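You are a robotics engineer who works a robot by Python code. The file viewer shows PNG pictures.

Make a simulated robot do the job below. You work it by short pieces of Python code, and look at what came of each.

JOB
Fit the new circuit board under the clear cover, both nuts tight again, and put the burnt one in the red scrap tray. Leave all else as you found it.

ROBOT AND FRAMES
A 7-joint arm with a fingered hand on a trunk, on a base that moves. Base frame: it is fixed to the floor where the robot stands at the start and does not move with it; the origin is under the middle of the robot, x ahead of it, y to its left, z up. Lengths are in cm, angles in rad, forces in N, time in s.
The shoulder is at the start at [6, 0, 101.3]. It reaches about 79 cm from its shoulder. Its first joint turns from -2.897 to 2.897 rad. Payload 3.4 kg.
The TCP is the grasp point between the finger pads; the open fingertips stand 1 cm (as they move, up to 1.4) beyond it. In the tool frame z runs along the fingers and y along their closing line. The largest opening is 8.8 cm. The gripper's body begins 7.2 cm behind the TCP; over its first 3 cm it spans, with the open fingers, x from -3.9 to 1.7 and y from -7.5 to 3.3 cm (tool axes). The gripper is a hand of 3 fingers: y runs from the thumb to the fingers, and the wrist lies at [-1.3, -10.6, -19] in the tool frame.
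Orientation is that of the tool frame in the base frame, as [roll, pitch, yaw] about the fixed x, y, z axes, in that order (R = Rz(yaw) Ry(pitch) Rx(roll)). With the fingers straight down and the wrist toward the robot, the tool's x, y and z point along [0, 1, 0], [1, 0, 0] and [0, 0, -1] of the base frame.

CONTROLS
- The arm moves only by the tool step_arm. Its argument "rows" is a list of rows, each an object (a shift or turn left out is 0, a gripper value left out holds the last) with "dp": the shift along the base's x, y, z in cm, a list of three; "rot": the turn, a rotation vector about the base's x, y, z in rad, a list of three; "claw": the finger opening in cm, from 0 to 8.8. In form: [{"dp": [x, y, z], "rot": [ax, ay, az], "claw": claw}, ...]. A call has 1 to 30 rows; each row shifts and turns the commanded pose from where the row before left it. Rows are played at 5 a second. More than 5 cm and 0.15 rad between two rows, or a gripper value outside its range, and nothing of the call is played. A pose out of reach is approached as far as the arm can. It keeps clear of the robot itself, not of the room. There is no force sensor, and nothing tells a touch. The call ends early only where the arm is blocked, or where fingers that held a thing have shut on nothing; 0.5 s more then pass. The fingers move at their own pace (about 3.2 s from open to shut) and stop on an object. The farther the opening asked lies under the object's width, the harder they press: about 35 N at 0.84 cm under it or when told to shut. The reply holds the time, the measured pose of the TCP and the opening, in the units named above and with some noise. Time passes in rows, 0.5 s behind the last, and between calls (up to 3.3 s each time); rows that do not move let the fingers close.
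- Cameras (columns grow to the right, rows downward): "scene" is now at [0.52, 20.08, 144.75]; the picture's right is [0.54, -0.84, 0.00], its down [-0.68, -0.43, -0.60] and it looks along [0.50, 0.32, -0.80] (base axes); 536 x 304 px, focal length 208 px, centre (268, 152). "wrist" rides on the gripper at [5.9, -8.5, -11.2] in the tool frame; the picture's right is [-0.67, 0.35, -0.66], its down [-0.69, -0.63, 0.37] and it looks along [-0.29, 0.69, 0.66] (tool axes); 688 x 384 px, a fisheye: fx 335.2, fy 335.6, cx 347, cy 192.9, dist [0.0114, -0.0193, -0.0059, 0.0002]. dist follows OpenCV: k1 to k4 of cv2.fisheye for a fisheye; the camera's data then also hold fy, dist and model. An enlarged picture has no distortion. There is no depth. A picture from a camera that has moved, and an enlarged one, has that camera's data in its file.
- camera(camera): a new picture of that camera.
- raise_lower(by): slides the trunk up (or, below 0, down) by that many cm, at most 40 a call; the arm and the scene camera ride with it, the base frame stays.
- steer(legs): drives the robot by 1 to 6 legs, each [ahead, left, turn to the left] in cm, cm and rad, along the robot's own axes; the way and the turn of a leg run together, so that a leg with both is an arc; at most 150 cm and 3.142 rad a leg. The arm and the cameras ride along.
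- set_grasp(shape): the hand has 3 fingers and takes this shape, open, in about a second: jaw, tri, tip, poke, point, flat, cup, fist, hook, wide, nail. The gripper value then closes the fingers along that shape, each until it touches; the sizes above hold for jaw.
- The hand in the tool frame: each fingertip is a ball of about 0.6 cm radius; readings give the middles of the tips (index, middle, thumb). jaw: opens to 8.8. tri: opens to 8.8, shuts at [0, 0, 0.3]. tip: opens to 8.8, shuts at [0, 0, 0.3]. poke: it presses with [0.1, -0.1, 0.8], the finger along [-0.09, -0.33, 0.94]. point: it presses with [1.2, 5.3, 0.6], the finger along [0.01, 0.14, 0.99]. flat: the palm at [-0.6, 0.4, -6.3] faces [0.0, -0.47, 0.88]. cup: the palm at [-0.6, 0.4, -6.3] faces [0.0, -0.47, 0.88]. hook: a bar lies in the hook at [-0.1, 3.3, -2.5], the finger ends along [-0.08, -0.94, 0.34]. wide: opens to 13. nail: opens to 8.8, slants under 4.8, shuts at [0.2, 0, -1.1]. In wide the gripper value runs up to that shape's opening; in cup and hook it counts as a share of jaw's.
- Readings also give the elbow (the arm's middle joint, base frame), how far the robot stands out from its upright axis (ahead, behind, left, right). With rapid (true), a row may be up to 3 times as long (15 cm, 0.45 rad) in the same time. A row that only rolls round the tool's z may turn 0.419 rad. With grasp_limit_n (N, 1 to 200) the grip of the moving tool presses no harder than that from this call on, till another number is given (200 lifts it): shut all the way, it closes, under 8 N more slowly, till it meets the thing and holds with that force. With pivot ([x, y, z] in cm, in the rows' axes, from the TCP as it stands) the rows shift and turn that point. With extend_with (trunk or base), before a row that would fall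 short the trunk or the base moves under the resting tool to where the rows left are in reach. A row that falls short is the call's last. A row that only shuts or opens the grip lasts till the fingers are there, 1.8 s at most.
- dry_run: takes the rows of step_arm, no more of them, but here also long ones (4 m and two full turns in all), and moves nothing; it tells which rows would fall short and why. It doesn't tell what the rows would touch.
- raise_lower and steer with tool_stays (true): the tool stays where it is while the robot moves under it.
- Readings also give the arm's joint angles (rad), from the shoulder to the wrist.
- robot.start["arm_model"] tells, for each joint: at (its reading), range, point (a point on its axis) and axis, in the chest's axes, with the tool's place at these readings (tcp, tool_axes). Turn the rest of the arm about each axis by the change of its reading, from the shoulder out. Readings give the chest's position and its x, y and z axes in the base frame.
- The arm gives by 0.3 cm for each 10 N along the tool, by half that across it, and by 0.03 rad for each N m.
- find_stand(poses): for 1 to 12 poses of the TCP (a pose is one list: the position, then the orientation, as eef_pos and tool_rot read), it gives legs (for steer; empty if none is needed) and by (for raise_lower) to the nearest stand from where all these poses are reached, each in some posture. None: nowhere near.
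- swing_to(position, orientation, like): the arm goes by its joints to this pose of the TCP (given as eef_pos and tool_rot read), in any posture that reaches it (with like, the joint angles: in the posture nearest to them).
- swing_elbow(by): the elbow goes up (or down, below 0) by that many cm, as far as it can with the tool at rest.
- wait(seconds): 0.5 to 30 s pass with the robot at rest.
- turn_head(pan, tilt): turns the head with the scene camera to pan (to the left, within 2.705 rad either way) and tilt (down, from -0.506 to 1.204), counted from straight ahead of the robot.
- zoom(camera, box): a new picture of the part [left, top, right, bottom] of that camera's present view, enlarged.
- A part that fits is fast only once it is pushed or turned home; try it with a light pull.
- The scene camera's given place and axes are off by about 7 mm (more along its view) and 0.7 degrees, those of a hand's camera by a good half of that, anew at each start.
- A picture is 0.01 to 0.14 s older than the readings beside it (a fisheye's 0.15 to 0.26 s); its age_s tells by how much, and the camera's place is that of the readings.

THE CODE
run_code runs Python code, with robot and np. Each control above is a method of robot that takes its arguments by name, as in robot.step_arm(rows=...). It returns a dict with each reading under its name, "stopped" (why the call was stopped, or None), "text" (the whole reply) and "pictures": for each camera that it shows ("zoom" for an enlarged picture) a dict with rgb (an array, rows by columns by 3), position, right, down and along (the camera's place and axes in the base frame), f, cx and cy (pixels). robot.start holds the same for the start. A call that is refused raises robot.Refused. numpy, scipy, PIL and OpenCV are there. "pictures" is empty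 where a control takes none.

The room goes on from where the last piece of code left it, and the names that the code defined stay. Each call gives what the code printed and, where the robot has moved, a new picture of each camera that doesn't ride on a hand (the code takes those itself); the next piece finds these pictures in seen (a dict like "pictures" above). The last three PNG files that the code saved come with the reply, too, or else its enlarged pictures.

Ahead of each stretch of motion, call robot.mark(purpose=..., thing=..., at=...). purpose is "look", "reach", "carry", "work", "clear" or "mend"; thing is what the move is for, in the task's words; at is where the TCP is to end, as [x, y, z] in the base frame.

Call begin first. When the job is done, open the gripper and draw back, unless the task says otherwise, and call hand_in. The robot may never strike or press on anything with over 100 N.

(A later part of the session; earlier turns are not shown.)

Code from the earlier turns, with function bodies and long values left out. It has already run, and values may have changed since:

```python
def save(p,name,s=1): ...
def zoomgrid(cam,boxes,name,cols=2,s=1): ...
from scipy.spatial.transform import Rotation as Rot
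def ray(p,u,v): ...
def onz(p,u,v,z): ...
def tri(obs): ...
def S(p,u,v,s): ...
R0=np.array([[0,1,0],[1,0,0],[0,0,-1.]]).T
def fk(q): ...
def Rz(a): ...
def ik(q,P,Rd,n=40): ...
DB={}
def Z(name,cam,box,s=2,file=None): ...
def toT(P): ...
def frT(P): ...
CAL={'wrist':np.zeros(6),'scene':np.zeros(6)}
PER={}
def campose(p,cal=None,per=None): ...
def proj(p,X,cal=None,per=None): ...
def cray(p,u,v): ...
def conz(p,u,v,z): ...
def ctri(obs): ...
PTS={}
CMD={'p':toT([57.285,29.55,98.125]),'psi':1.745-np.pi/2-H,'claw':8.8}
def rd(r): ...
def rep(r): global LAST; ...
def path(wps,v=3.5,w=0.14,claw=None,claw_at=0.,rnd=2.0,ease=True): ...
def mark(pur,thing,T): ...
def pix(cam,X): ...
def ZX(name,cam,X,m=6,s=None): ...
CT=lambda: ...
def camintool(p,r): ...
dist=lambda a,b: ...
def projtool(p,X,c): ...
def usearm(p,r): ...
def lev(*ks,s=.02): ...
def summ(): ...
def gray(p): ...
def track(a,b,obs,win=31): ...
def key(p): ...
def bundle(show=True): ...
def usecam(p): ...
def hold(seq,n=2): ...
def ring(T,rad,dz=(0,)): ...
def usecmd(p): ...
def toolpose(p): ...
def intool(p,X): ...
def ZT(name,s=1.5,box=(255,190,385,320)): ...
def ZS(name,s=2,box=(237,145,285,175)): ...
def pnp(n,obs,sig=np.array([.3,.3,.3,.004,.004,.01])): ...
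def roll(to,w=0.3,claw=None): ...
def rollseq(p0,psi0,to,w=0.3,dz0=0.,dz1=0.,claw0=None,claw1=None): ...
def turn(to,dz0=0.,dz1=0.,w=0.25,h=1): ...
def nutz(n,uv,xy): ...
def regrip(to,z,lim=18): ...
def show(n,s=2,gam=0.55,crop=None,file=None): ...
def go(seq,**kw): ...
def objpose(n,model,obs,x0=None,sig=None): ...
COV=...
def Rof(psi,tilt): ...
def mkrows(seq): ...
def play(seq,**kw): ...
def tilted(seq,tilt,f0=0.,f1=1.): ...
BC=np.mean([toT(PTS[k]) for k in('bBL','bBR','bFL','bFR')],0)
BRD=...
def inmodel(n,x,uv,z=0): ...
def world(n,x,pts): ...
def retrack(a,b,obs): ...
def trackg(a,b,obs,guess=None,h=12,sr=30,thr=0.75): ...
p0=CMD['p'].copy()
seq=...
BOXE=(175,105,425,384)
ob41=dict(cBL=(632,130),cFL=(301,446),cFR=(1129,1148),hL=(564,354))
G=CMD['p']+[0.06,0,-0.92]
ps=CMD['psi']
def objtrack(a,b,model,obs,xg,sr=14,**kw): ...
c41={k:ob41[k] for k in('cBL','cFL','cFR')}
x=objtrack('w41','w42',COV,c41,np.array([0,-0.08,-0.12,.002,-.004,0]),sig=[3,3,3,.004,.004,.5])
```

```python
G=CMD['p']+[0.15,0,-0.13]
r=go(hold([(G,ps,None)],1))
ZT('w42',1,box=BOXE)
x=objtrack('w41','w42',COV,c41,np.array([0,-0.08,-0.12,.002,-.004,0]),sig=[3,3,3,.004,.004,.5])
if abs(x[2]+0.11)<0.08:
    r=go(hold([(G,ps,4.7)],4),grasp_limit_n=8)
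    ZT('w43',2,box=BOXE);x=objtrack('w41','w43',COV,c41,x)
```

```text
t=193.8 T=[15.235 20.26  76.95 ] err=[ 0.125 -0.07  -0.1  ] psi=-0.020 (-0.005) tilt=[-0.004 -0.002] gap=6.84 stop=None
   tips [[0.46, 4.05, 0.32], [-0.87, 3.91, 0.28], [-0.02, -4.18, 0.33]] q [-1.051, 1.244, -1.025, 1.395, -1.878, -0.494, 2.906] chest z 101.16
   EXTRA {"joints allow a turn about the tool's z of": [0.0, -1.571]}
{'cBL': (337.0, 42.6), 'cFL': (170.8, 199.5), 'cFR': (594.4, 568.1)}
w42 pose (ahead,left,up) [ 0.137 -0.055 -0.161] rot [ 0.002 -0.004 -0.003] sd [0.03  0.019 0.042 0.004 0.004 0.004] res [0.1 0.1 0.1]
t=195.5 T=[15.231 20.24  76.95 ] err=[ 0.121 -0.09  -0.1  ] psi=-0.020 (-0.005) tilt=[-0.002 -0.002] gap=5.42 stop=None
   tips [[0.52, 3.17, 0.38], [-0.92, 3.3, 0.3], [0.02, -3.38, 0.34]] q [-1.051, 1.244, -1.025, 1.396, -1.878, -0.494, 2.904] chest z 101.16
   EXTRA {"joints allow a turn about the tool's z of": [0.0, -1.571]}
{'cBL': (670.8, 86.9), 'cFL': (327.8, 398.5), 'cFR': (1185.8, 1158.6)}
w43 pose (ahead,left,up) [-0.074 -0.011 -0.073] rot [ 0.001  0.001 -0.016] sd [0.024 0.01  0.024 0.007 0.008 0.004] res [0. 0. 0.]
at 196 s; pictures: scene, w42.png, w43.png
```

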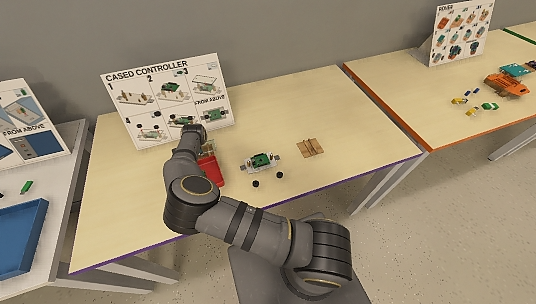

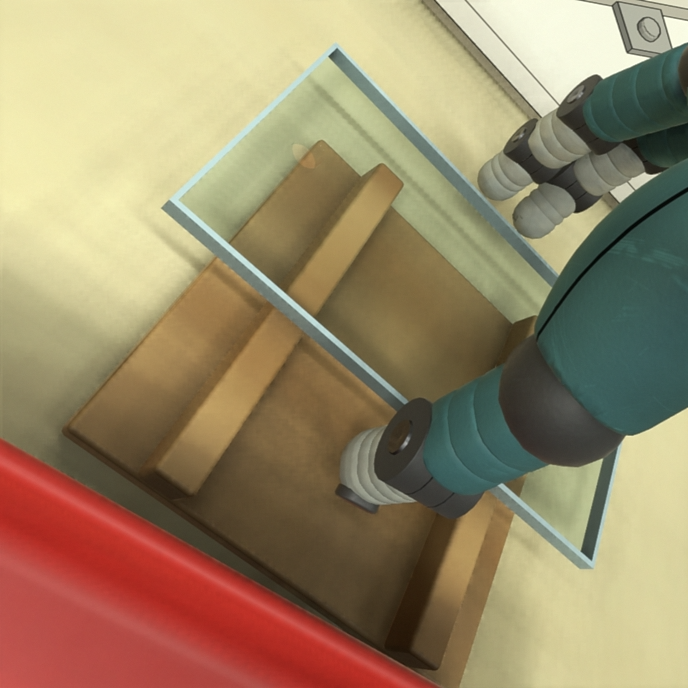

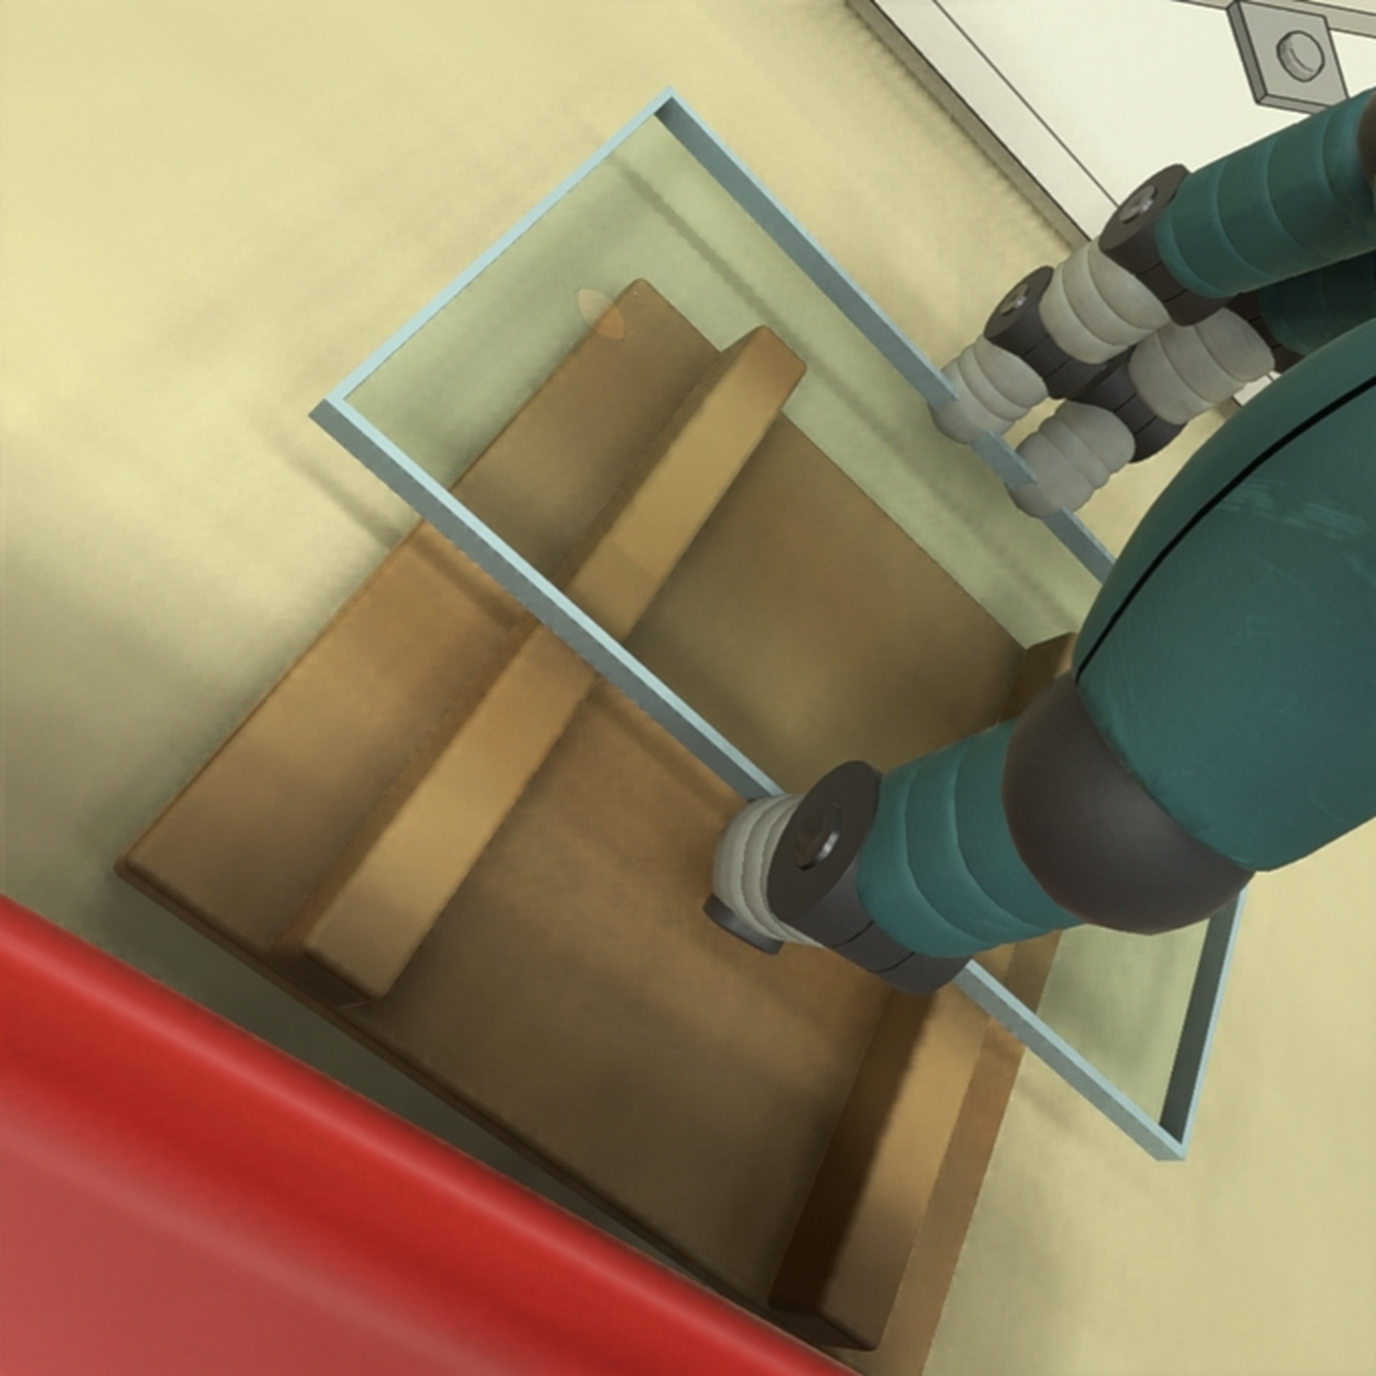

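```python
c43=dict(cBL=(671,87),cFL=(327,398),cFR=(1186,1159))
CC=(toT(PTS['sL'])+toT(PTS['sR']))[:2]/2;dd=toT(PTS['sL'])-toT(PTS['sR']);YAW=-np.arctan2(dd[0],dd[1]);print(CC,YAW)
mark('carry','clear cover',[*CC,78.5])
r=go(hold(path([(G[0],G[1],G[2]+1.2,ps)],v=0.5),1))
ZT('w44',1,box=BOXE);x2=objtrack('w43','w44',COV,c43,x)
assert np.abs(x2[3:]-x[3:]).max()<0.035 and abs(x2[2]-x[2])<0.12
ps2=YAW-x2[5];tg=CC-x2[:2]
seq=path([(G[0],G[1],83,ps),(*tg,83,ps2),(*tg,81.3,ps2)],v=2.0,rnd=2.2)+[(np.array([*tg,z]),ps2,None) for z in (80.9,80.6)]
r=go(hold(seq,2))
ZT('w45',2,box=BOXE);
```

```text
[ 0.619 -0.44 ] -0.016079047110870028
t=197.0 T=[15.211 20.295 78.09 ] err=[ 0.101 -0.035 -0.16 ] psi=-0.020 (-0.005) tilt=[-0.002 -0.002] gap=5.41 stop=None
   tips [[0.52, 3.17, 0.38], [-0.92, 3.3, 0.3], [0.02, -3.38, 0.34]] q [-1.065, 1.225, -1.047, 1.403, -1.894, -0.517, 2.916] chest z 101.16
   EXTRA {"joints allow a turn about the tool's z of": [0.0, -1.571]}
{'cBL': (331.2, 47.3), 'cFL': (159.4, 201.9), 'cFR': (598.3, 579.4)}
w44 pose (ahead,left,up) [-0.074  0.007 -0.081] rot [-0.031  0.    -0.019] sd [0.047 0.019 0.046 0.016 0.018 0.008] res [0. 0. 0.]
t=201.5 T=[ 0.893 -0.582 80.52 ] err=[ 0.201 -0.136 -0.08 ] psi=-0.004 (-0.006) tilt=[-0.004  0.001] gap=5.23 stop=None
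   tips [[0.52, 3.22, 0.31], [-0.92, 3.33, 0.44], [0.07, -3.42, 0.19]] q [-0.96, 0.616, -1.072, 2.313, -1.127, -0.48, 1.408] chest z 101.24
   EXTRA {"joints allow a turn about the tool's z of": [3.491, -5.934]}
at 202 s; pictures: scene, w44.png, w45.png
```

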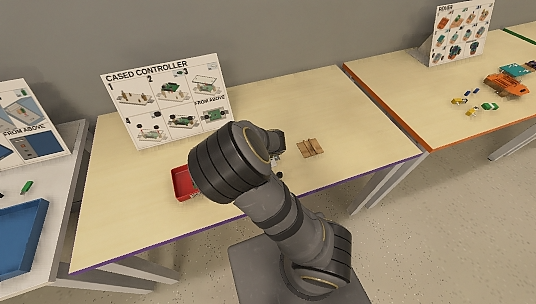

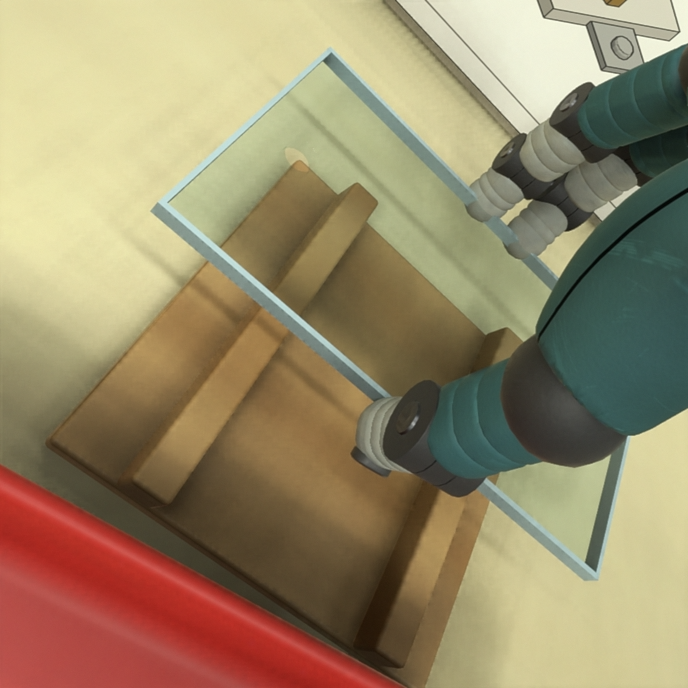

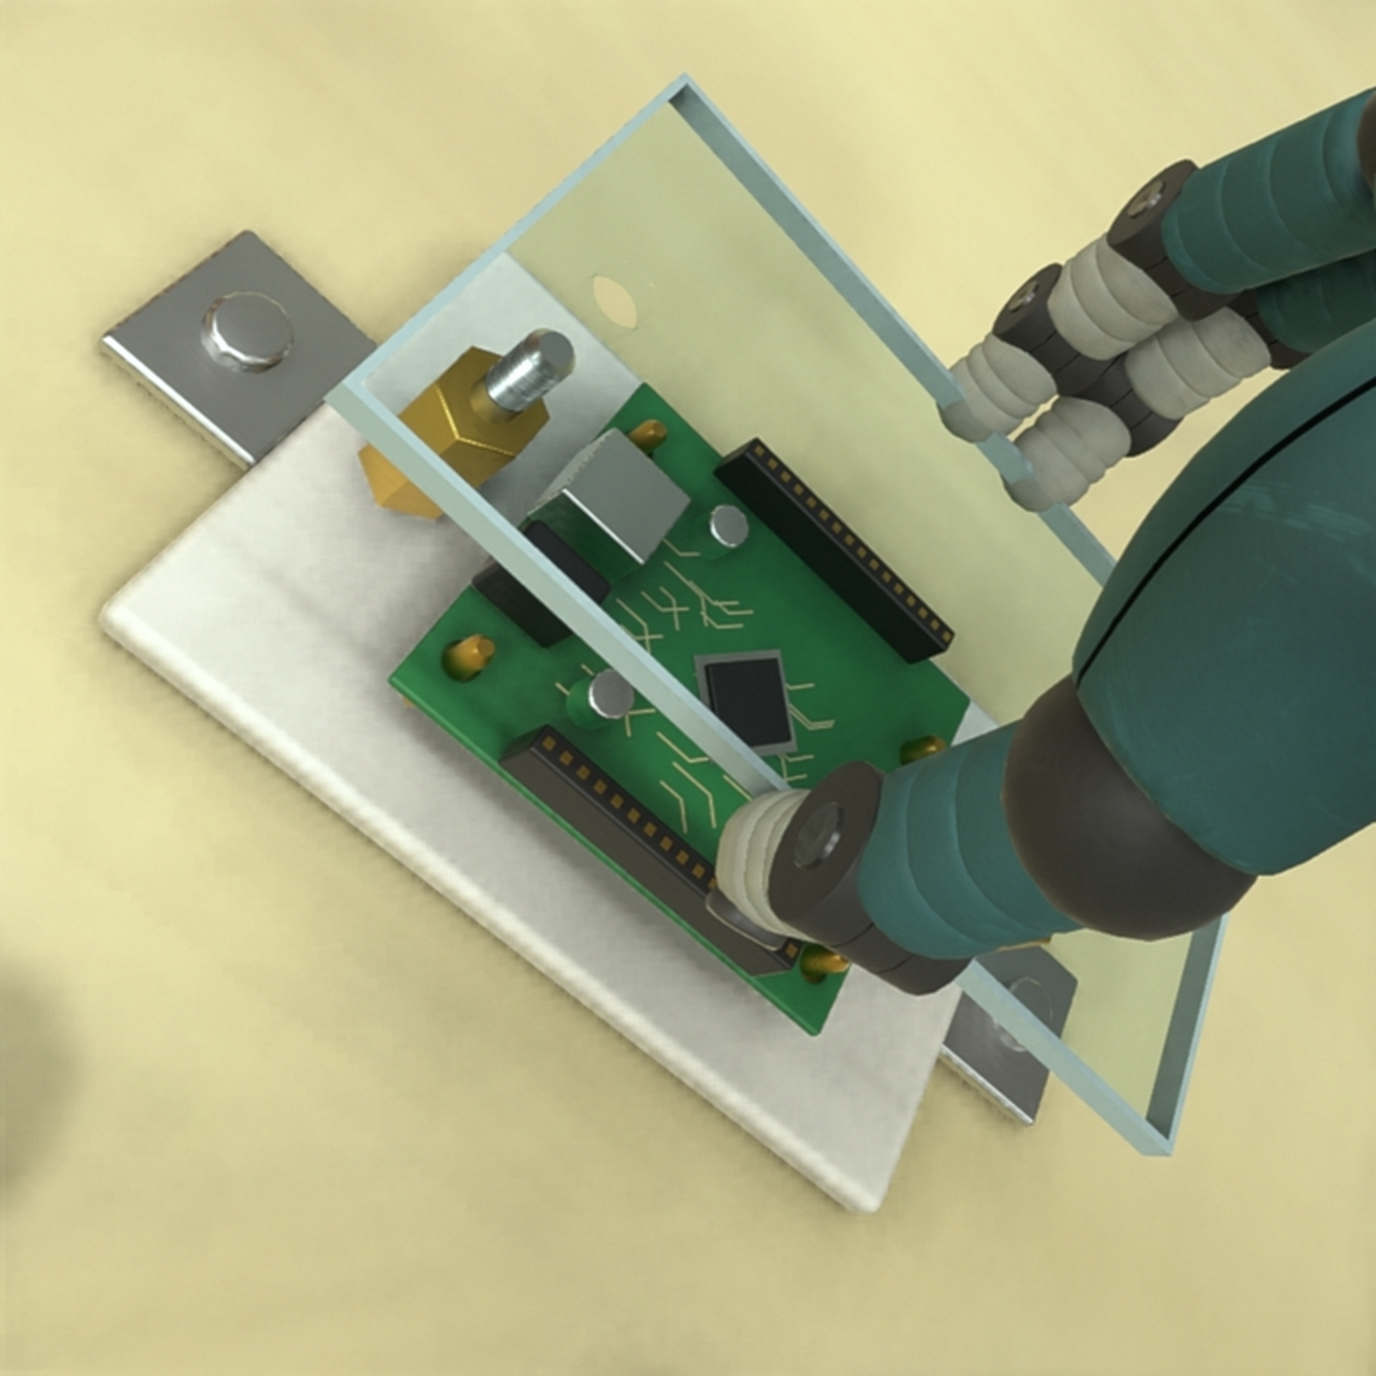

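```python
base45=dict(sL=(556,350),eLF=(102,339),eLB=(246,229),pBL=(659,430),pFL=(486,646),pBR=(937,746),eRF=(1034,1123),eRB=(1078,980),hxA=(459,439),hxB=(436,384),hxC=(517,456),hxD=(551,417),hxE=(473,346),hbA=(379,502),hbC=(435,518))
pnp('w45',base45)
c45=dict(cBL=(686,71),cFL=(345,383),cFR=(1172,1155),hL=(615,302))
x=objpose('w45',COV,c45)
STUD=np.array([toT(PTS['sL']),toT(PTS['sR'])]);CH=[(0,4.693,-.39),(0,-4.693,-.39)]
Wd,rv=world('w45',x,CH);print(STUD-Wd,rv)
xb=objpose('w45',BRD,dict(bBL=(643,380),bFL=(390,679),bFR=(820,1034),bBR=(970,698),gB0=(759,451),gB15=(947,637),gF0=(549,743),gF15=(792,950),cap1=(729,525),cap2=(610,693)))
print(world('w45',xb,[(0,0,0)]),BC)
```

```text
w45 res {'sL': 1.9, 'eLF': 0.7, 'eLB': 2.1, 'pBL': 0.5, 'pFL': 1.3, 'pBR': 1.8, 'eRF': 0.4, 'eRB': 1.0, 'hxA': 0.9, 'hxB': 1.0, 'hxC': 1.7, 'hxD': 0.5, 'hxE': 0.6, 'hbA': 2.7, 'hbC': 0.9} 
  true TCP [ 0.765 -0.471 80.639] minus cmd [ 0.072 -0.025  0.039] psi -0.0039 tilt [-0.002  0.   ]
w45 pose (ahead,left,up) [-0.054 -0.004 -0.016] rot [ 0.049  0.007 -0.012] sd [0.024 0.009 0.023 0.006 0.008 0.003] res [1.  0.7 0.2 1.9]
[[-0.091  0.021 -0.944]
 [-0.086  0.011 -0.494]] [ 0.049  0.009 -0.016]
w45 pose (ahead,left,up) [-0.178  0.035 -3.87 ] rot [ 0.001 -0.001 -0.017] sd [0.02  0.014 0.032 0.005 0.005 0.002] res [1.6 0.9 1.  1.  1.1 1.9 0.6 0.3 0.5 2. ]
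(array([[ 0.578, -0.435, 76.77 ]]), array([ 0.001,  0.001, -0.021])) [ 0.622 -0.439 76.735]
at 202 s; pictures: none, as the robot has not moved
```

```python
p0=CMD['p'].copy();ps=CMD['psi']
r=go(hold([(p0+[-0.04,0.01,-0.25],ps,None,(-0.02,-0.002)),(p0+[-0.07,0.02,-0.55],ps,None,(-0.04,-0.004))],2))
c45c={k:c45[k] for k in('cBL','cFL','cFR')}
def covcheck(n,s=1):
    global x
    ZT(n,s,box=BOXE);PER[key(DB[n])]=PER[key(DB['w45'])].copy()
    g=proj(DB[n],np.array([PTS[k] for k in base45]));o=trackg('w45',n,base45,g,h=9,sr=12,thr=0.8);pnp(n,o)
    x=objtrack('w45',n,COV,c45c,x)
    Wd,rv=world(n,x,CH);print(STUD-Wd,rv);return STUD-Wd,rv
covcheck('w46',2);
```

```text
t=202.4 T=[ 0.829 -0.541 80.02 ] err=[ 0.207 -0.115 -0.03 ] psi=-0.003 (-0.005) tilt=[ 0.001 -0.041] gap=5.23 stop=None
   tips [[0.52, 3.22, 0.31], [-0.92, 3.33, 0.44], [0.07, -3.42, 0.19]] q [-0.991, 0.653, -1.073, 2.318, -1.059, -0.457, 1.365] chest z 101.24
   EXTRA {"joints allow a turn about the tool's z of": [3.491, -5.934]}
w46 res {'sL': 2.2, 'eLF': 0.3, 'eLB': 1.2, 'pBL': 0.7, 'pFL': 1.0, 'eRF': 0.0, 'eRB': 0.4, 'hxA': 0.9, 'hxB': 0.4, 'hxC': 3.0, 'hxD': 1.1, 'hxE': 0.8} 
  true TCP [ 0.661 -0.477 80.049] minus cmd [ 0.038 -0.051 -0.001] psi -0.0059 tilt [ 0.002 -0.042]
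{'cBL': (685.8, 71.6), 'cFL': (336.7, 373.6), 'cFR': (1172.0, 1154.8)}
w46 pose (ahead,left,up) [ 0.002  0.042 -0.037] rot [ 0.019 -0.012 -0.031] sd [0.024 0.01  0.023 0.007 0.008 0.004] res [0. 0. 0.]
[[-0.146  0.008 -0.001]
 [ 0.047  0.002 -0.211]] [-0.022 -0.015 -0.036]
at 202 s; pictures: scene, w46.png
```

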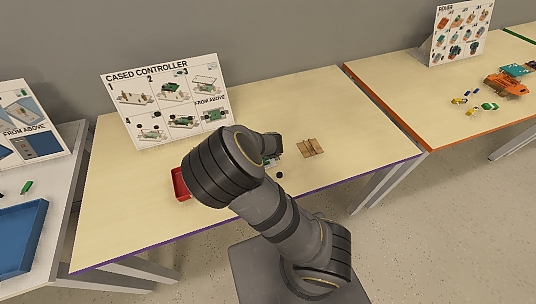

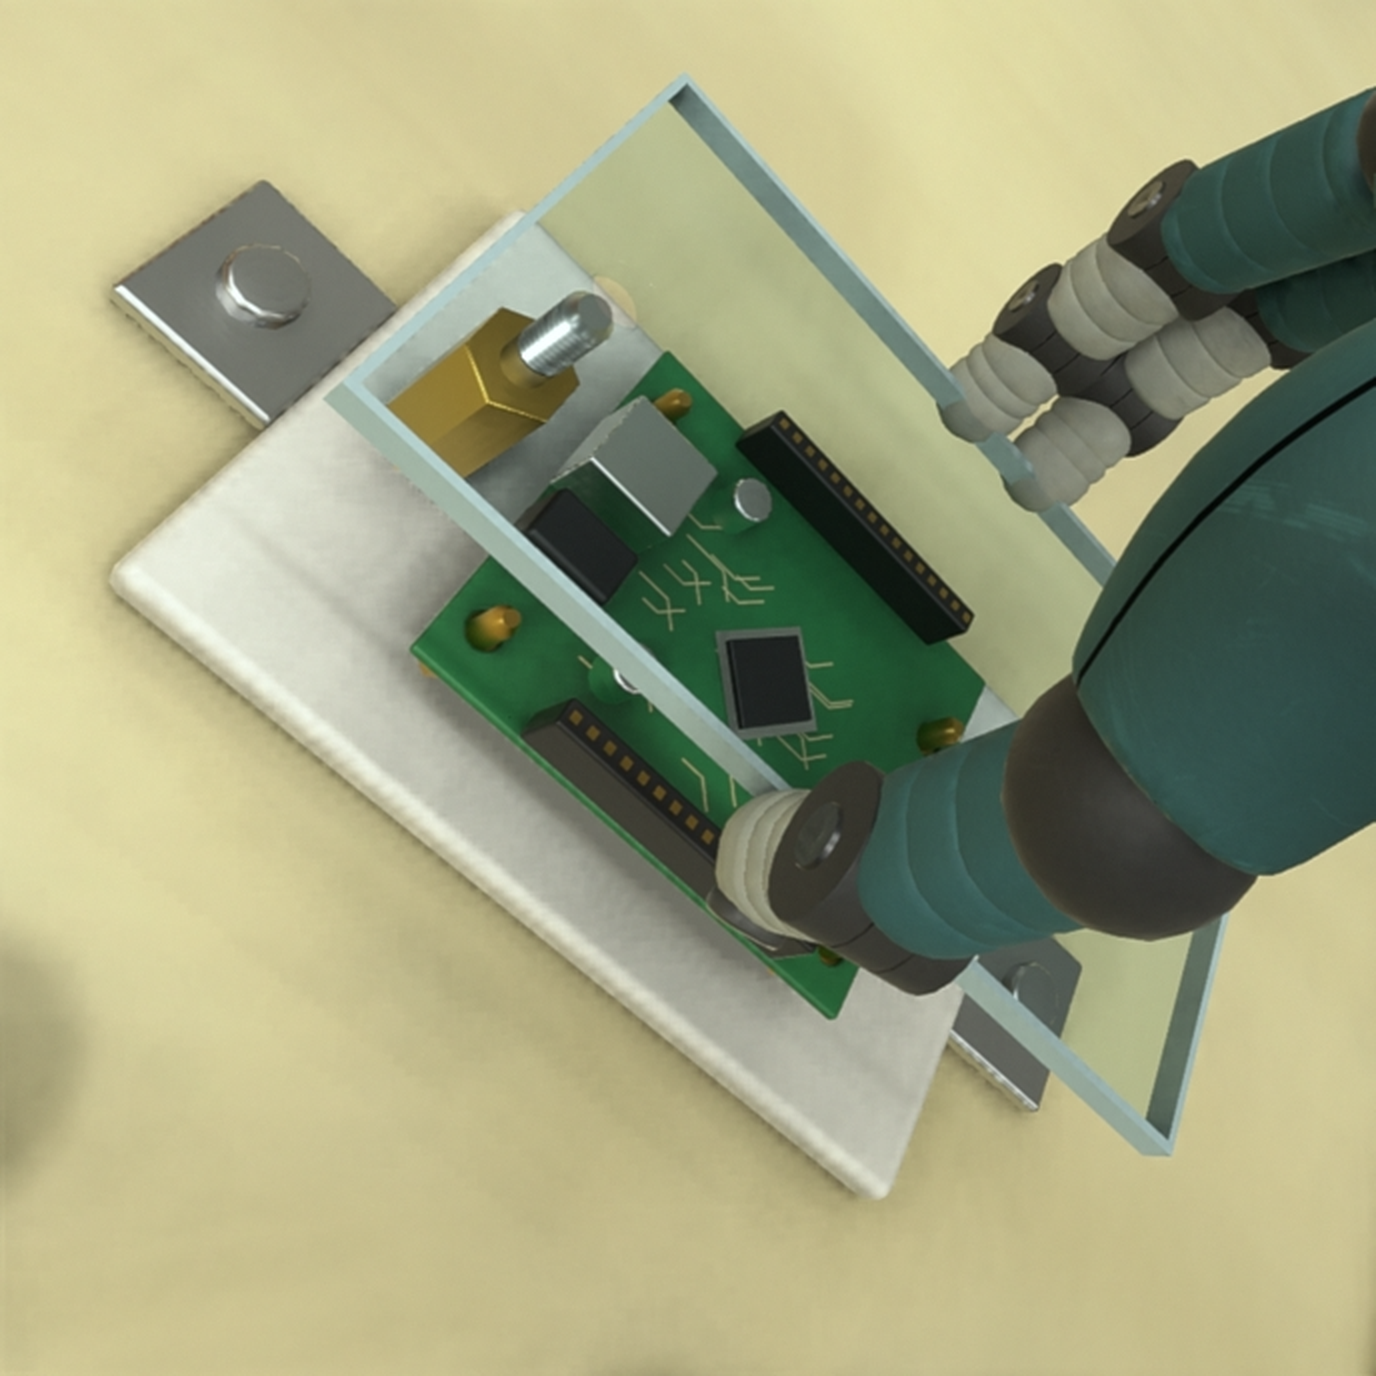

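```python
x=objpose('w46',COV,c45);Wd,rv=world('w46',x,CH);d=STUD-Wd;print(d,rv)
assert np.abs(d[:,:2]).max()<0.09
p0=CMD['p'].copy()+[*(0.6*d.mean(0)[:2]),0]
r=go(hold([(p0+[0,0,-z],ps,None) for z in (0.2,0.4,0.6,0.8)],2))
ZT('w47',2,box=BOXE);
```

```text
w46 pose (ahead,left,up) [-0.054 -0.004 -0.016] rot [ 0.049  0.007 -0.012] sd [0.024 0.009 0.023 0.006 0.008 0.003] res [1.  0.7 0.2 1.9]
[[ 0.002  0.038 -0.159]
 [ 0.025  0.039 -0.098]] [ 0.007  0.004 -0.019]
t=203.8 T=[ 0.807 -0.608 79.15 ] err=[ 0.177 -0.205 -0.1  ] psi=-0.004 (-0.006) tilt=[ 0.001 -0.041] gap=5.29 stop=None
   tips [[0.64, 3.25, 0.31], [-1.04, 3.17, 0.44], [-0.06, -3.39, 0.25]] q [-0.981, 0.689, -1.058, 2.314, -1.014, -0.482, 1.342] chest z 101.24
   EXTRA {"joints allow a turn about the tool's z of": [3.491, -5.934]}
at 204 s; pictures: scene, w47.png
```

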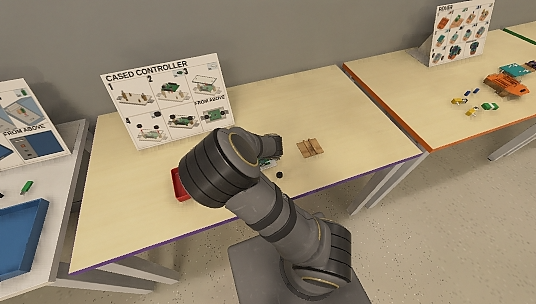

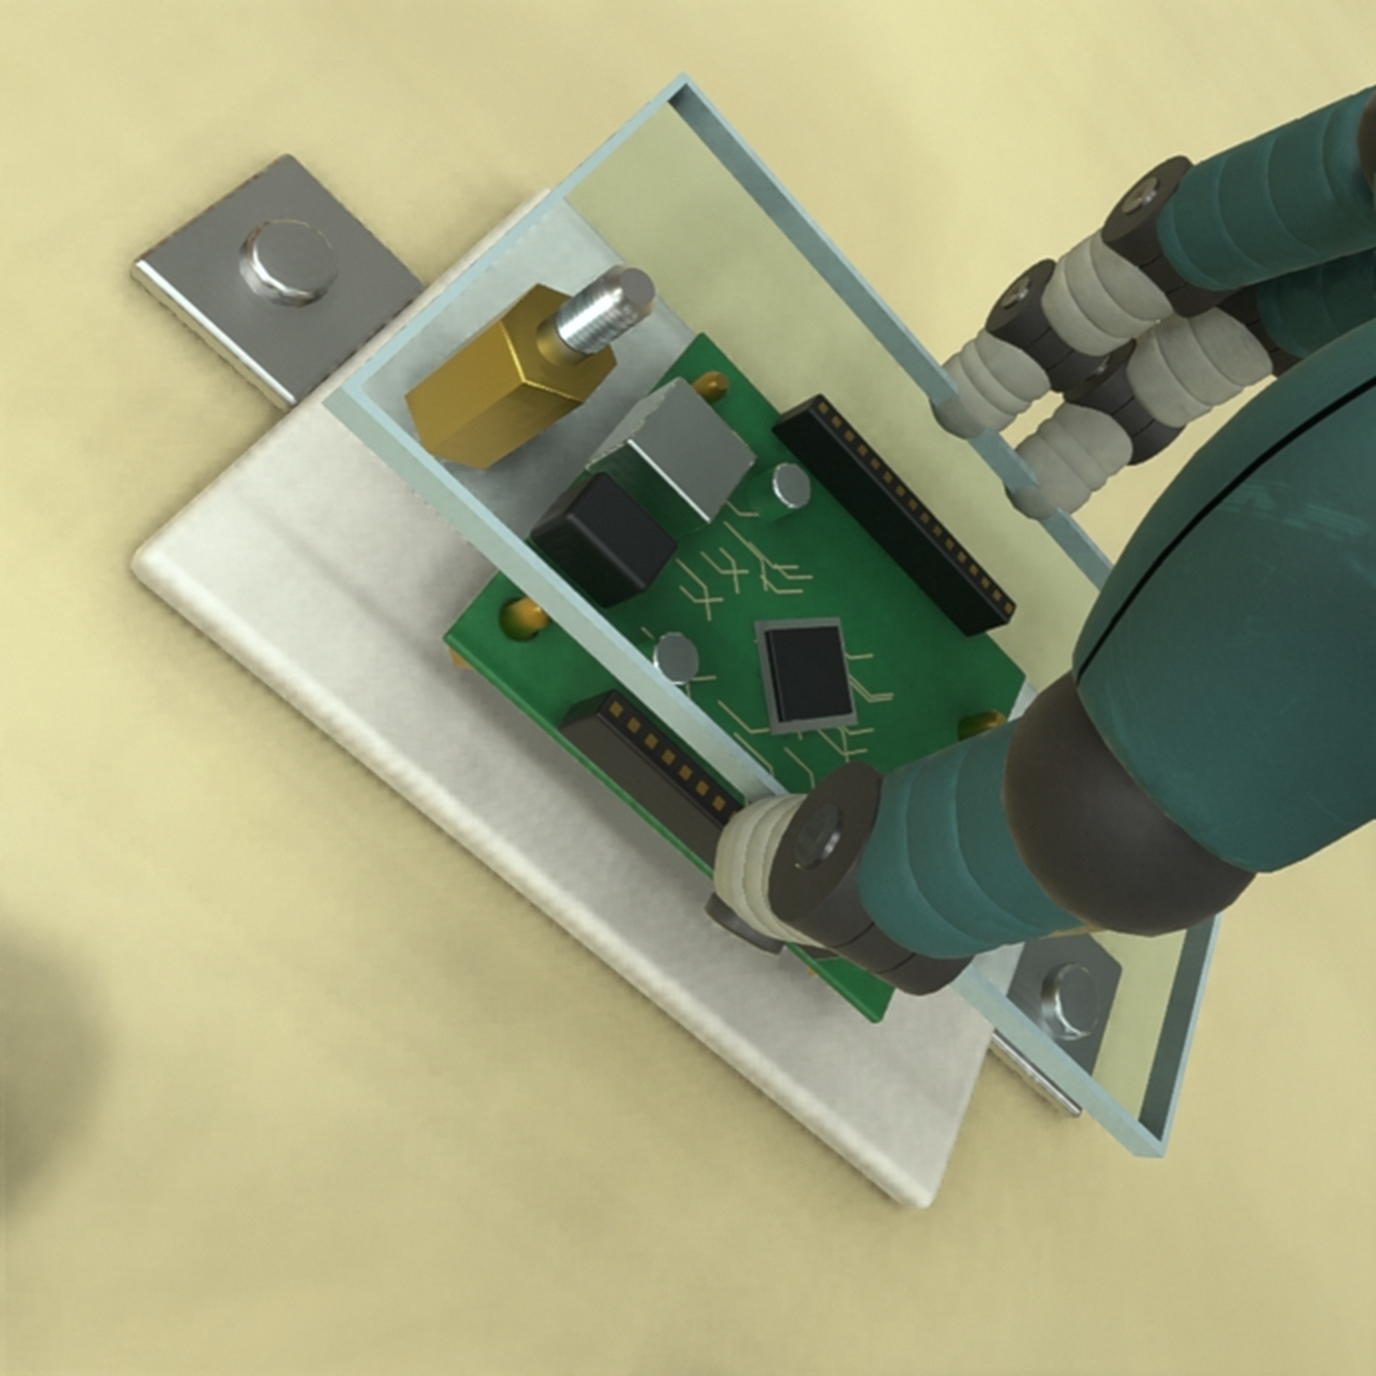

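```python
r=go([(np.array([p0[0],p0[1],z]),ps,None) for z in (79.0,78.75,78.55,78.42)])
mark('clear','clear cover',[p0[0],p0[1],82.5])
r=go([(CMD['p'].copy(),ps,7.5)])
ZT('w48',1.5,box=BOXE)
def nutworld(n,c,vs,z):
    C=toT(conz(DB[n],*c,z));V=np.array([toT(conz(DB[n],*v,z)) for v in vs])-C
    an=np.angle(np.exp(10j*np.arctan2(V[:,1],V[:,0])).mean())/10
    print(n,'centre',C,'radii',np.linalg.norm(V,axis=1),'flat normal',round((an+np.pi/10)%(np.pi/5),3));return C,(an+np.pi/10)%(np.pi/5)
CL,fl=nutworld('w24',(479,248),[(447,114),(513,138),(582,281),(566,354),(385,302),(368,207),(392,139)],76.4)
CR,fr=nutworld('w19',(510,259),[(459,127),(524,135),(608,264),(604,341),(433,340),(401,251),(410,170)],76.4)
psL=fl+np.pi/5*np.round((2.5-fl)/(np.pi/5));print(psL)
mark('reach','left nut',[CL[0],CL[1],76.3])
seq=path([(p0[0],p0[1],82.5,ps),(CL[0],CL[1],82,psL-0.3),(CL[0],CL[1],78,psL)],v=3,w=0.145,rnd=2,claw=4.2,claw_at=0.3)
r=go(hold(tilted(seq,(0,0),0.1,0.5),2))
BOXN=(240,190,385,335)
ZT('w49',1.5,box=BOXN);show('w49',1.5,0.7)
```

```text
t=204.8 T=[ 0.714 -0.561 78.43 ] err=[ 0.083 -0.158  0.01 ] psi=-0.004 (-0.006) tilt=[ 0.001 -0.041] gap=5.31 stop=None
   tips [[0.64, 3.25, 0.31], [-1.04, 3.17, 0.44], [-0.06, -3.39, 0.25]] q [-0.972, 0.724, -1.042, 2.311, -0.97, -0.501, 1.323] chest z 101.24
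   EXTRA {"joints allow a turn about the tool's z of": [3.491, -5.934]}
t=206.0 T=[ 0.717 -0.542 78.43 ] err=[ 0.087 -0.139  0.01 ] psi=-0.004 (-0.006) tilt=[ 0.001 -0.041] gap=7.5 stop=None
   tips [[0.54, 4.34, 0.33], [-1.0, 4.31, 0.36], [-0.04, -4.42, 0.3]] q [-0.972, 0.724, -1.042, 2.311, -0.97, -0.501, 1.321] chest z 101.24
   EXTRA {"joints allow a turn about the tool's z of": [3.491, -5.934]}
w24 centre [-8.035  4.382 76.4  ] radii [1.301 1.314 1.306 1.324 1.305 1.281 1.303] flat normal 0.154
w19 centre [-7.706 -5.255 76.4  ] radii [1.289 1.312 1.29  1.28  1.297 1.277 1.295] flat normal 0.536
2.667331183647111
t=210.7 T=[-7.907  4.305 77.87 ] err=[ 0.128 -0.077 -0.13 ] psi=2.664 (-0.003) tilt=[-0.001  0.001] gap=4.12 stop=None
   tips [[0.48, 2.61, 0.3], [-0.88, 2.59, 0.36], [-0.05, -2.79, 0.36]] q [-0.651, 0.892, -0.791, 1.773, -2.347, -1.494, -0.049] chest z 101.19
   EXTRA {"joints allow a turn about the tool's z of": [2.094, -3.142]}
at 211 s; pictures: scene, w48.png, w49.png
```

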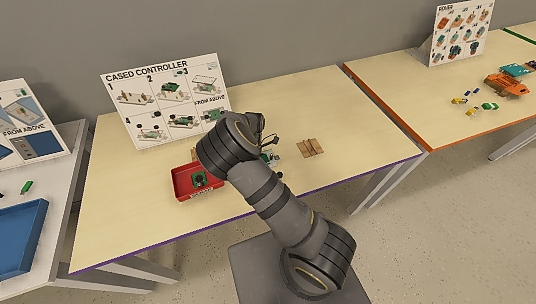

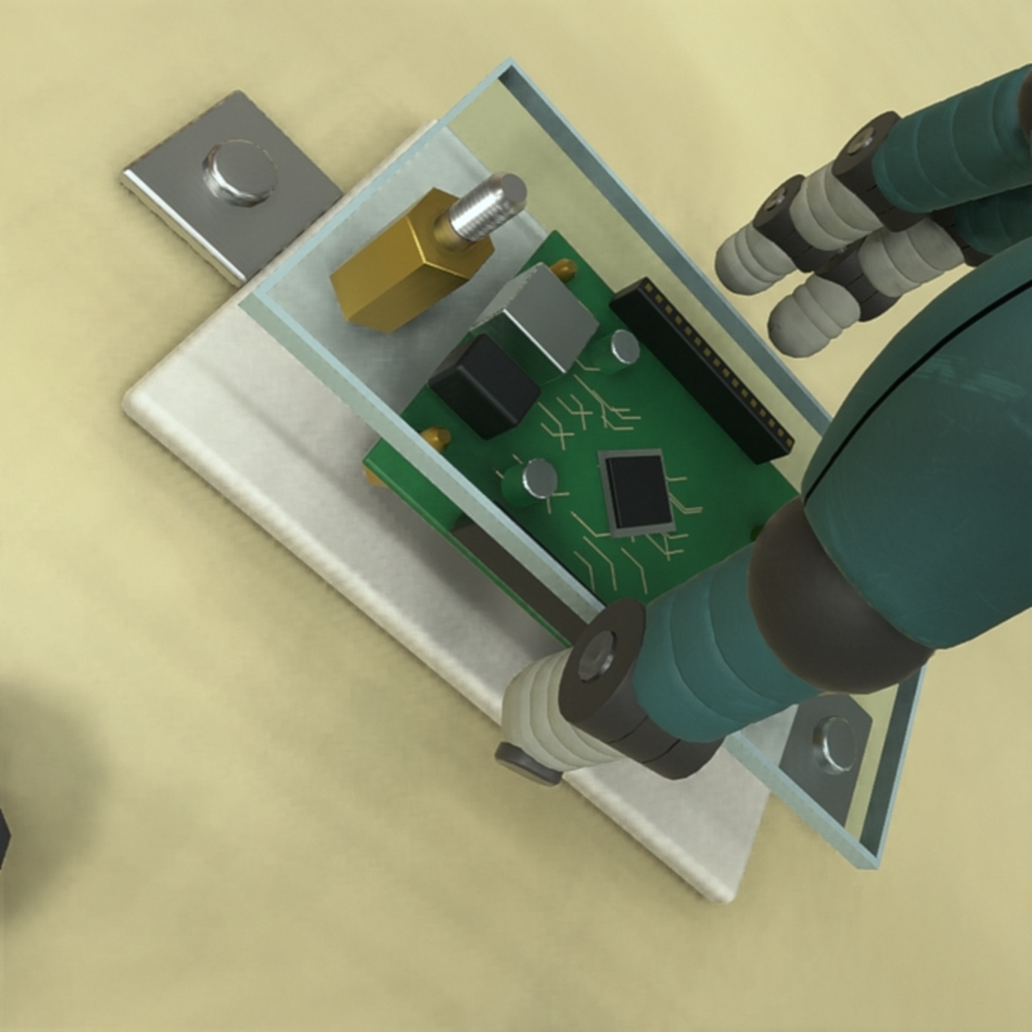

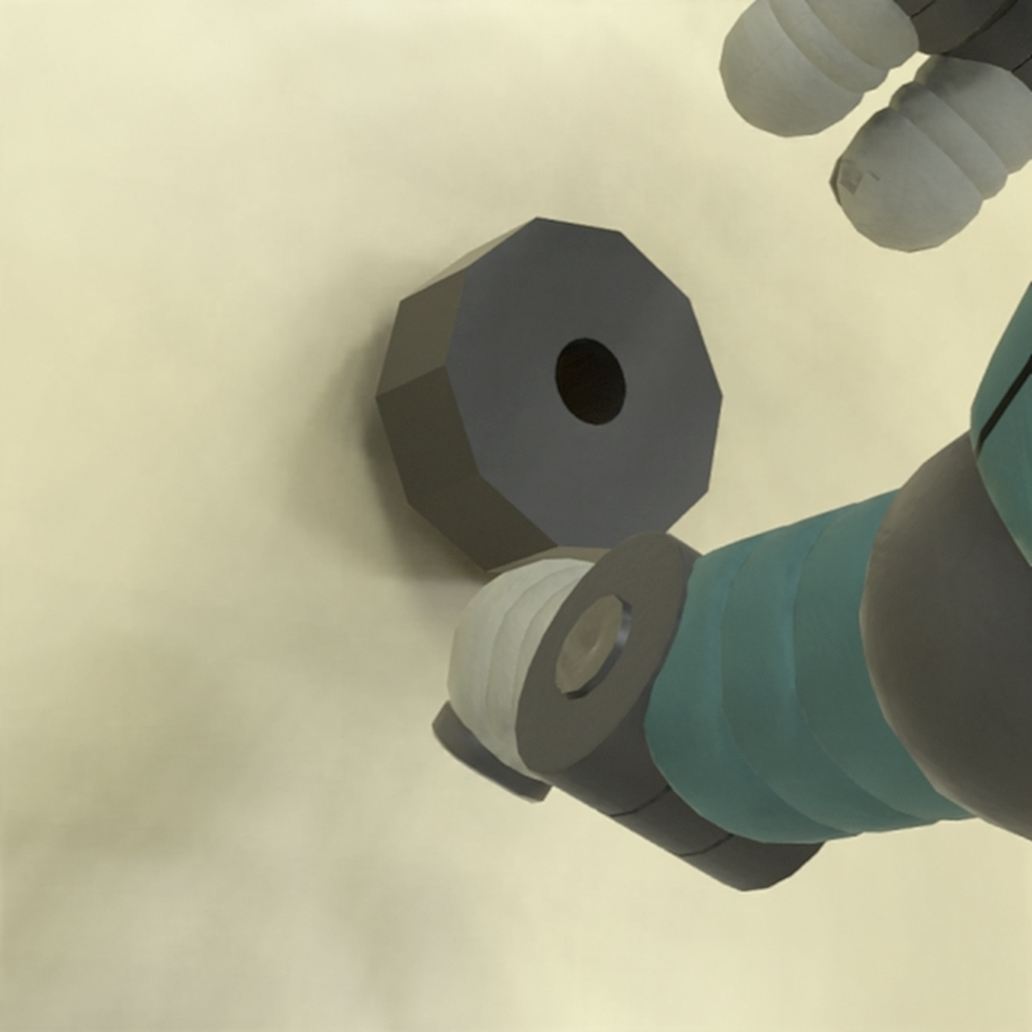

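```python
nutworld('w3c',(975,333),[(950,166),(1044,182),(1109,253),(1127,353),(1088,450),(999,507),(897,499),(824,423),(812,312),(862,214)],PTS['nR'][2])
NUT={'c':(0,0,0)}
for an in range(-162,199,36):
    NUT[f't{an}']=(1.3*np.cos(np.radians(an)),1.3*np.sin(np.radians(an)),0);NUT[f'b{an}']=NUT[f't{an}'][:2]+(-0.9,)
ob={'c':(591,381),'t54':(537,217),'t18':(621,232),'t-18':(690,299),'t-54':(722,396),'t-90':(708,490),'t90':(466,268),'t126':(444,365),'t162':(480,474),'t198':(558,546),'b90':(401,301),'b126':(376,398),'b162':(409,503),'b198':(486,572)}
x=objpose('w49',NUT,ob,x0=[0,0,-1.6,0,0,0],sig=[1,1,.15,.004,.004,.5])
G=CMD['p']+Rz(CMD['psi'])@(x[:3]+[0.0,0.06,-0.17]);ps=CMD['psi']+x[5];print(G,ps)
assert abs(G[2]-76.22)<0.15
r=go(hold(path([(*G,ps)],v=0.7)+[(G,ps,1.3)],1),grasp_limit_n=12)
ZT('w50',1,box=BOXN);show('w50',1,0.7)
SL=toT(PTS['sL']);SR=toT(PTS['sR'])
mark('carry','left nut',[SL[0],SL[1],80.0])
seq=path([(G[0],G[1],82.3,ps+0.4),(SL[0],SL[1]+0.06,82.5,5.4),(SL[0],SL[1]+0.06,81.2,5.7)],v=2.0,w=0.148,rnd=1.2);print(len(seq))
r=go(hold(seq,2))
BOXM=(225,185,385,345)
ZT('w51',2,box=BOXM);show('w51',2,0.7)
```

```text
w3c centre [ 0.532 -5.14  79.693] radii [1.289 1.299 1.292 1.298 1.298 1.292 1.32  1.318 1.289 1.277] flat normal 0.297
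w49 pose (ahead,left,up) [ 0.042  0.109 -1.597] rot [-0.001 -0.    -0.007] sd [0.023 0.014 0.033 0.003 0.003 0.003] res [0.5 0.9 1.1 0.5 0.8 1.1 2.3 0.5 1.1 0.4 0.5 0.5 0.1 0.8]
[-8.149  4.251 76.233] 2.6601132649152235
t=213.6 T=[-8.001  4.058 76.2  ] err=[ 0.148 -0.193 -0.033] psi=2.654 (-0.006) tilt=[-0.002 -0.001] gap=1.91 stop=None
   tips [[0.39, 1.5, 0.33], [-0.92, 1.47, 0.33], [0.0, -1.63, 0.2]] q [-0.632, 0.932, -0.768, 1.772, -2.32, -1.463, -0.061] chest z 101.19
   EXTRA {"joints allow a turn about the tool's z of": [2.094, -3.142]}
23
t=218.8 T=[ 0.858  4.154 81.03 ] err=[ 0.164 -0.158 -0.17 ] psi=5.697 (-0.003) tilt=[-0.003 -0.003] gap=1.81 stop=None
   tips [[0.49, 1.34, 0.27], [-0.88, 1.33, 0.28], [0.0, -1.63, 0.2]] q [-1.337, 0.761, -1.148, 2.213, -2.498, -0.22, -2.71] chest z 101.24
   EXTRA {"joints allow a turn about the tool's z of": [6.283, -0.349]}
at 219 s; pictures: scene, w50.png, w51.png
```

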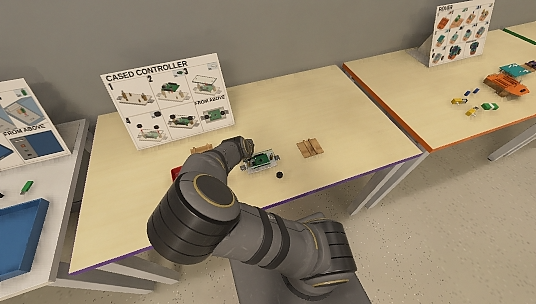

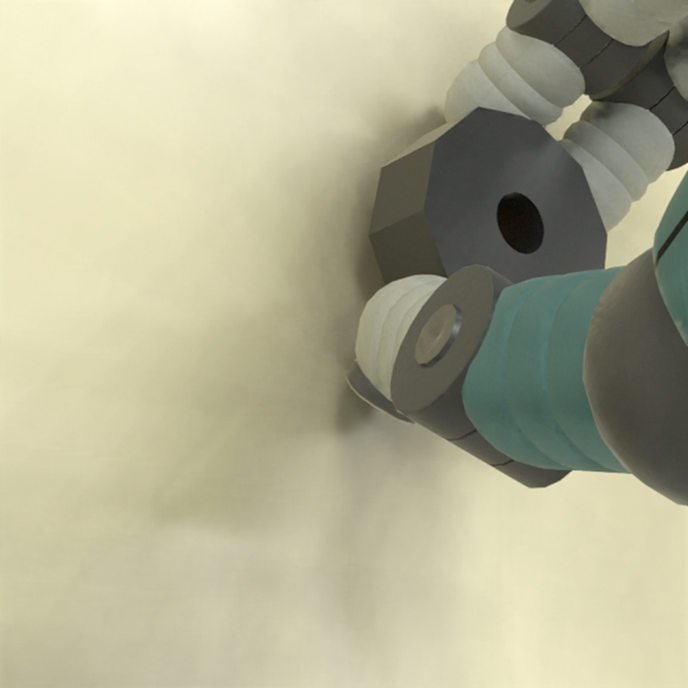

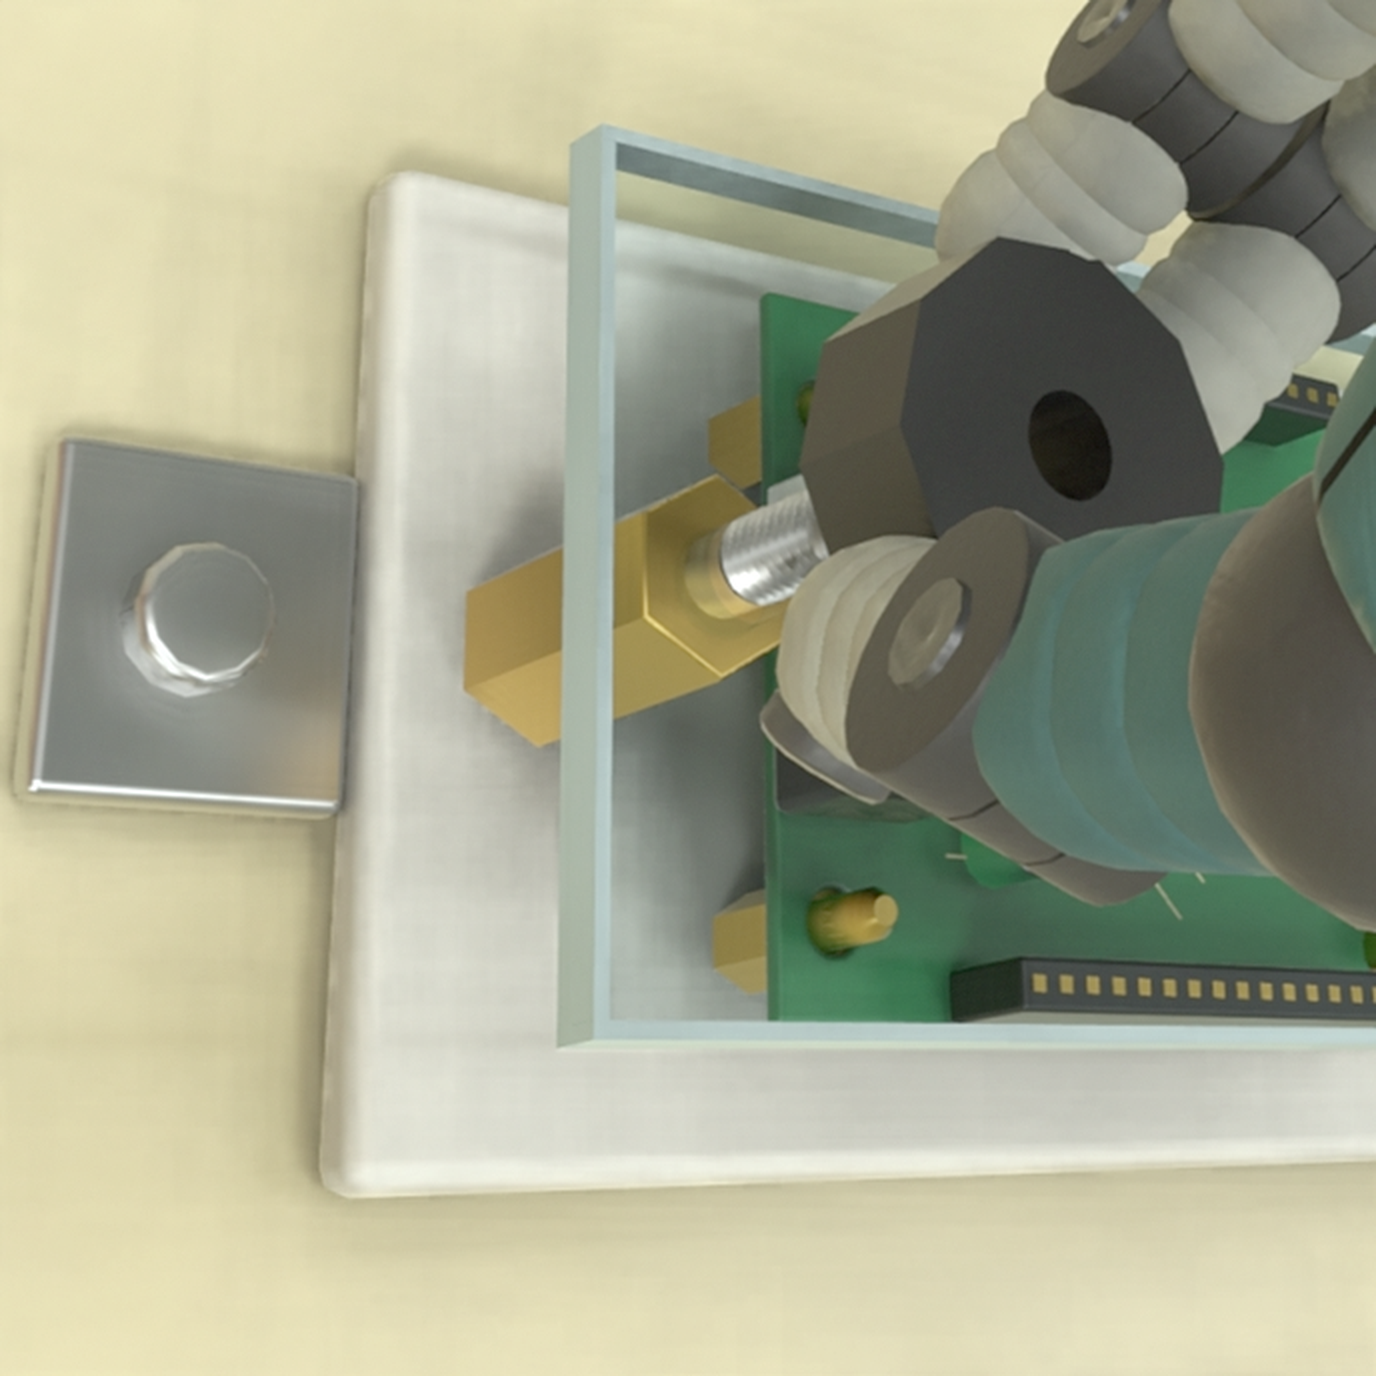

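```python
base51=dict(eLB=(63,438),eLF=(27,792),pFL=(885,910),hxA=(648,617),hxB=(643,513),hxC=(723,678),hxE=(722,475),hbA=(463,688),hbB=(467,592),hbC=(540,747))
pnp('w51',base51)
n51={'c':(1070,445),'t54':(998,237),'t18':(1097,259),'t-18':(1181,346),'t-54':(1224,464),'t90':(919,301),'t126':(901,425),'b90':(826,340),'b126':(800,464)}
x=objpose('w51',NUT,n51,x0=[0,-0.05,0.17,0,0,0],sig=[.2,.2,.1,.1,.1,.5])
Wd,rv=world('w51',x,[(0,0,0),(0,0,-1.3)]);print(SL-Wd,rv)
```

```text
w51 res {'eLB': 28.7, 'eLF': 42.1, 'pFL': 45.0, 'hxA': 60.8, 'hxB': 71.0, 'hxC': 80.8, 'hxE': 92.0, 'hbA': 55.3, 'hbB': 82.0, 'hbC': 68.8} 
  true TCP [ 0.254  4.715 81.609] minus cmd [-0.44   0.403  0.409] psi -0.5634 tilt [ 0.045 -0.072]
w51 pose (ahead,left,up) [ 0.06  -0.202  0.175] rot [ 0.022 -0.006  0.002] sd [0.033 0.019 0.039 0.006 0.007 0.004] res [1.3 1.6 1.8 2.9 2.  3.1 2.8 2.7 0.7]
[[ 0.506 -0.273 -2.277]
 [ 0.426 -0.198 -0.982]] [-0.039 -0.076 -0.562]
at 219 s; pictures: none, as the robot has not moved
```

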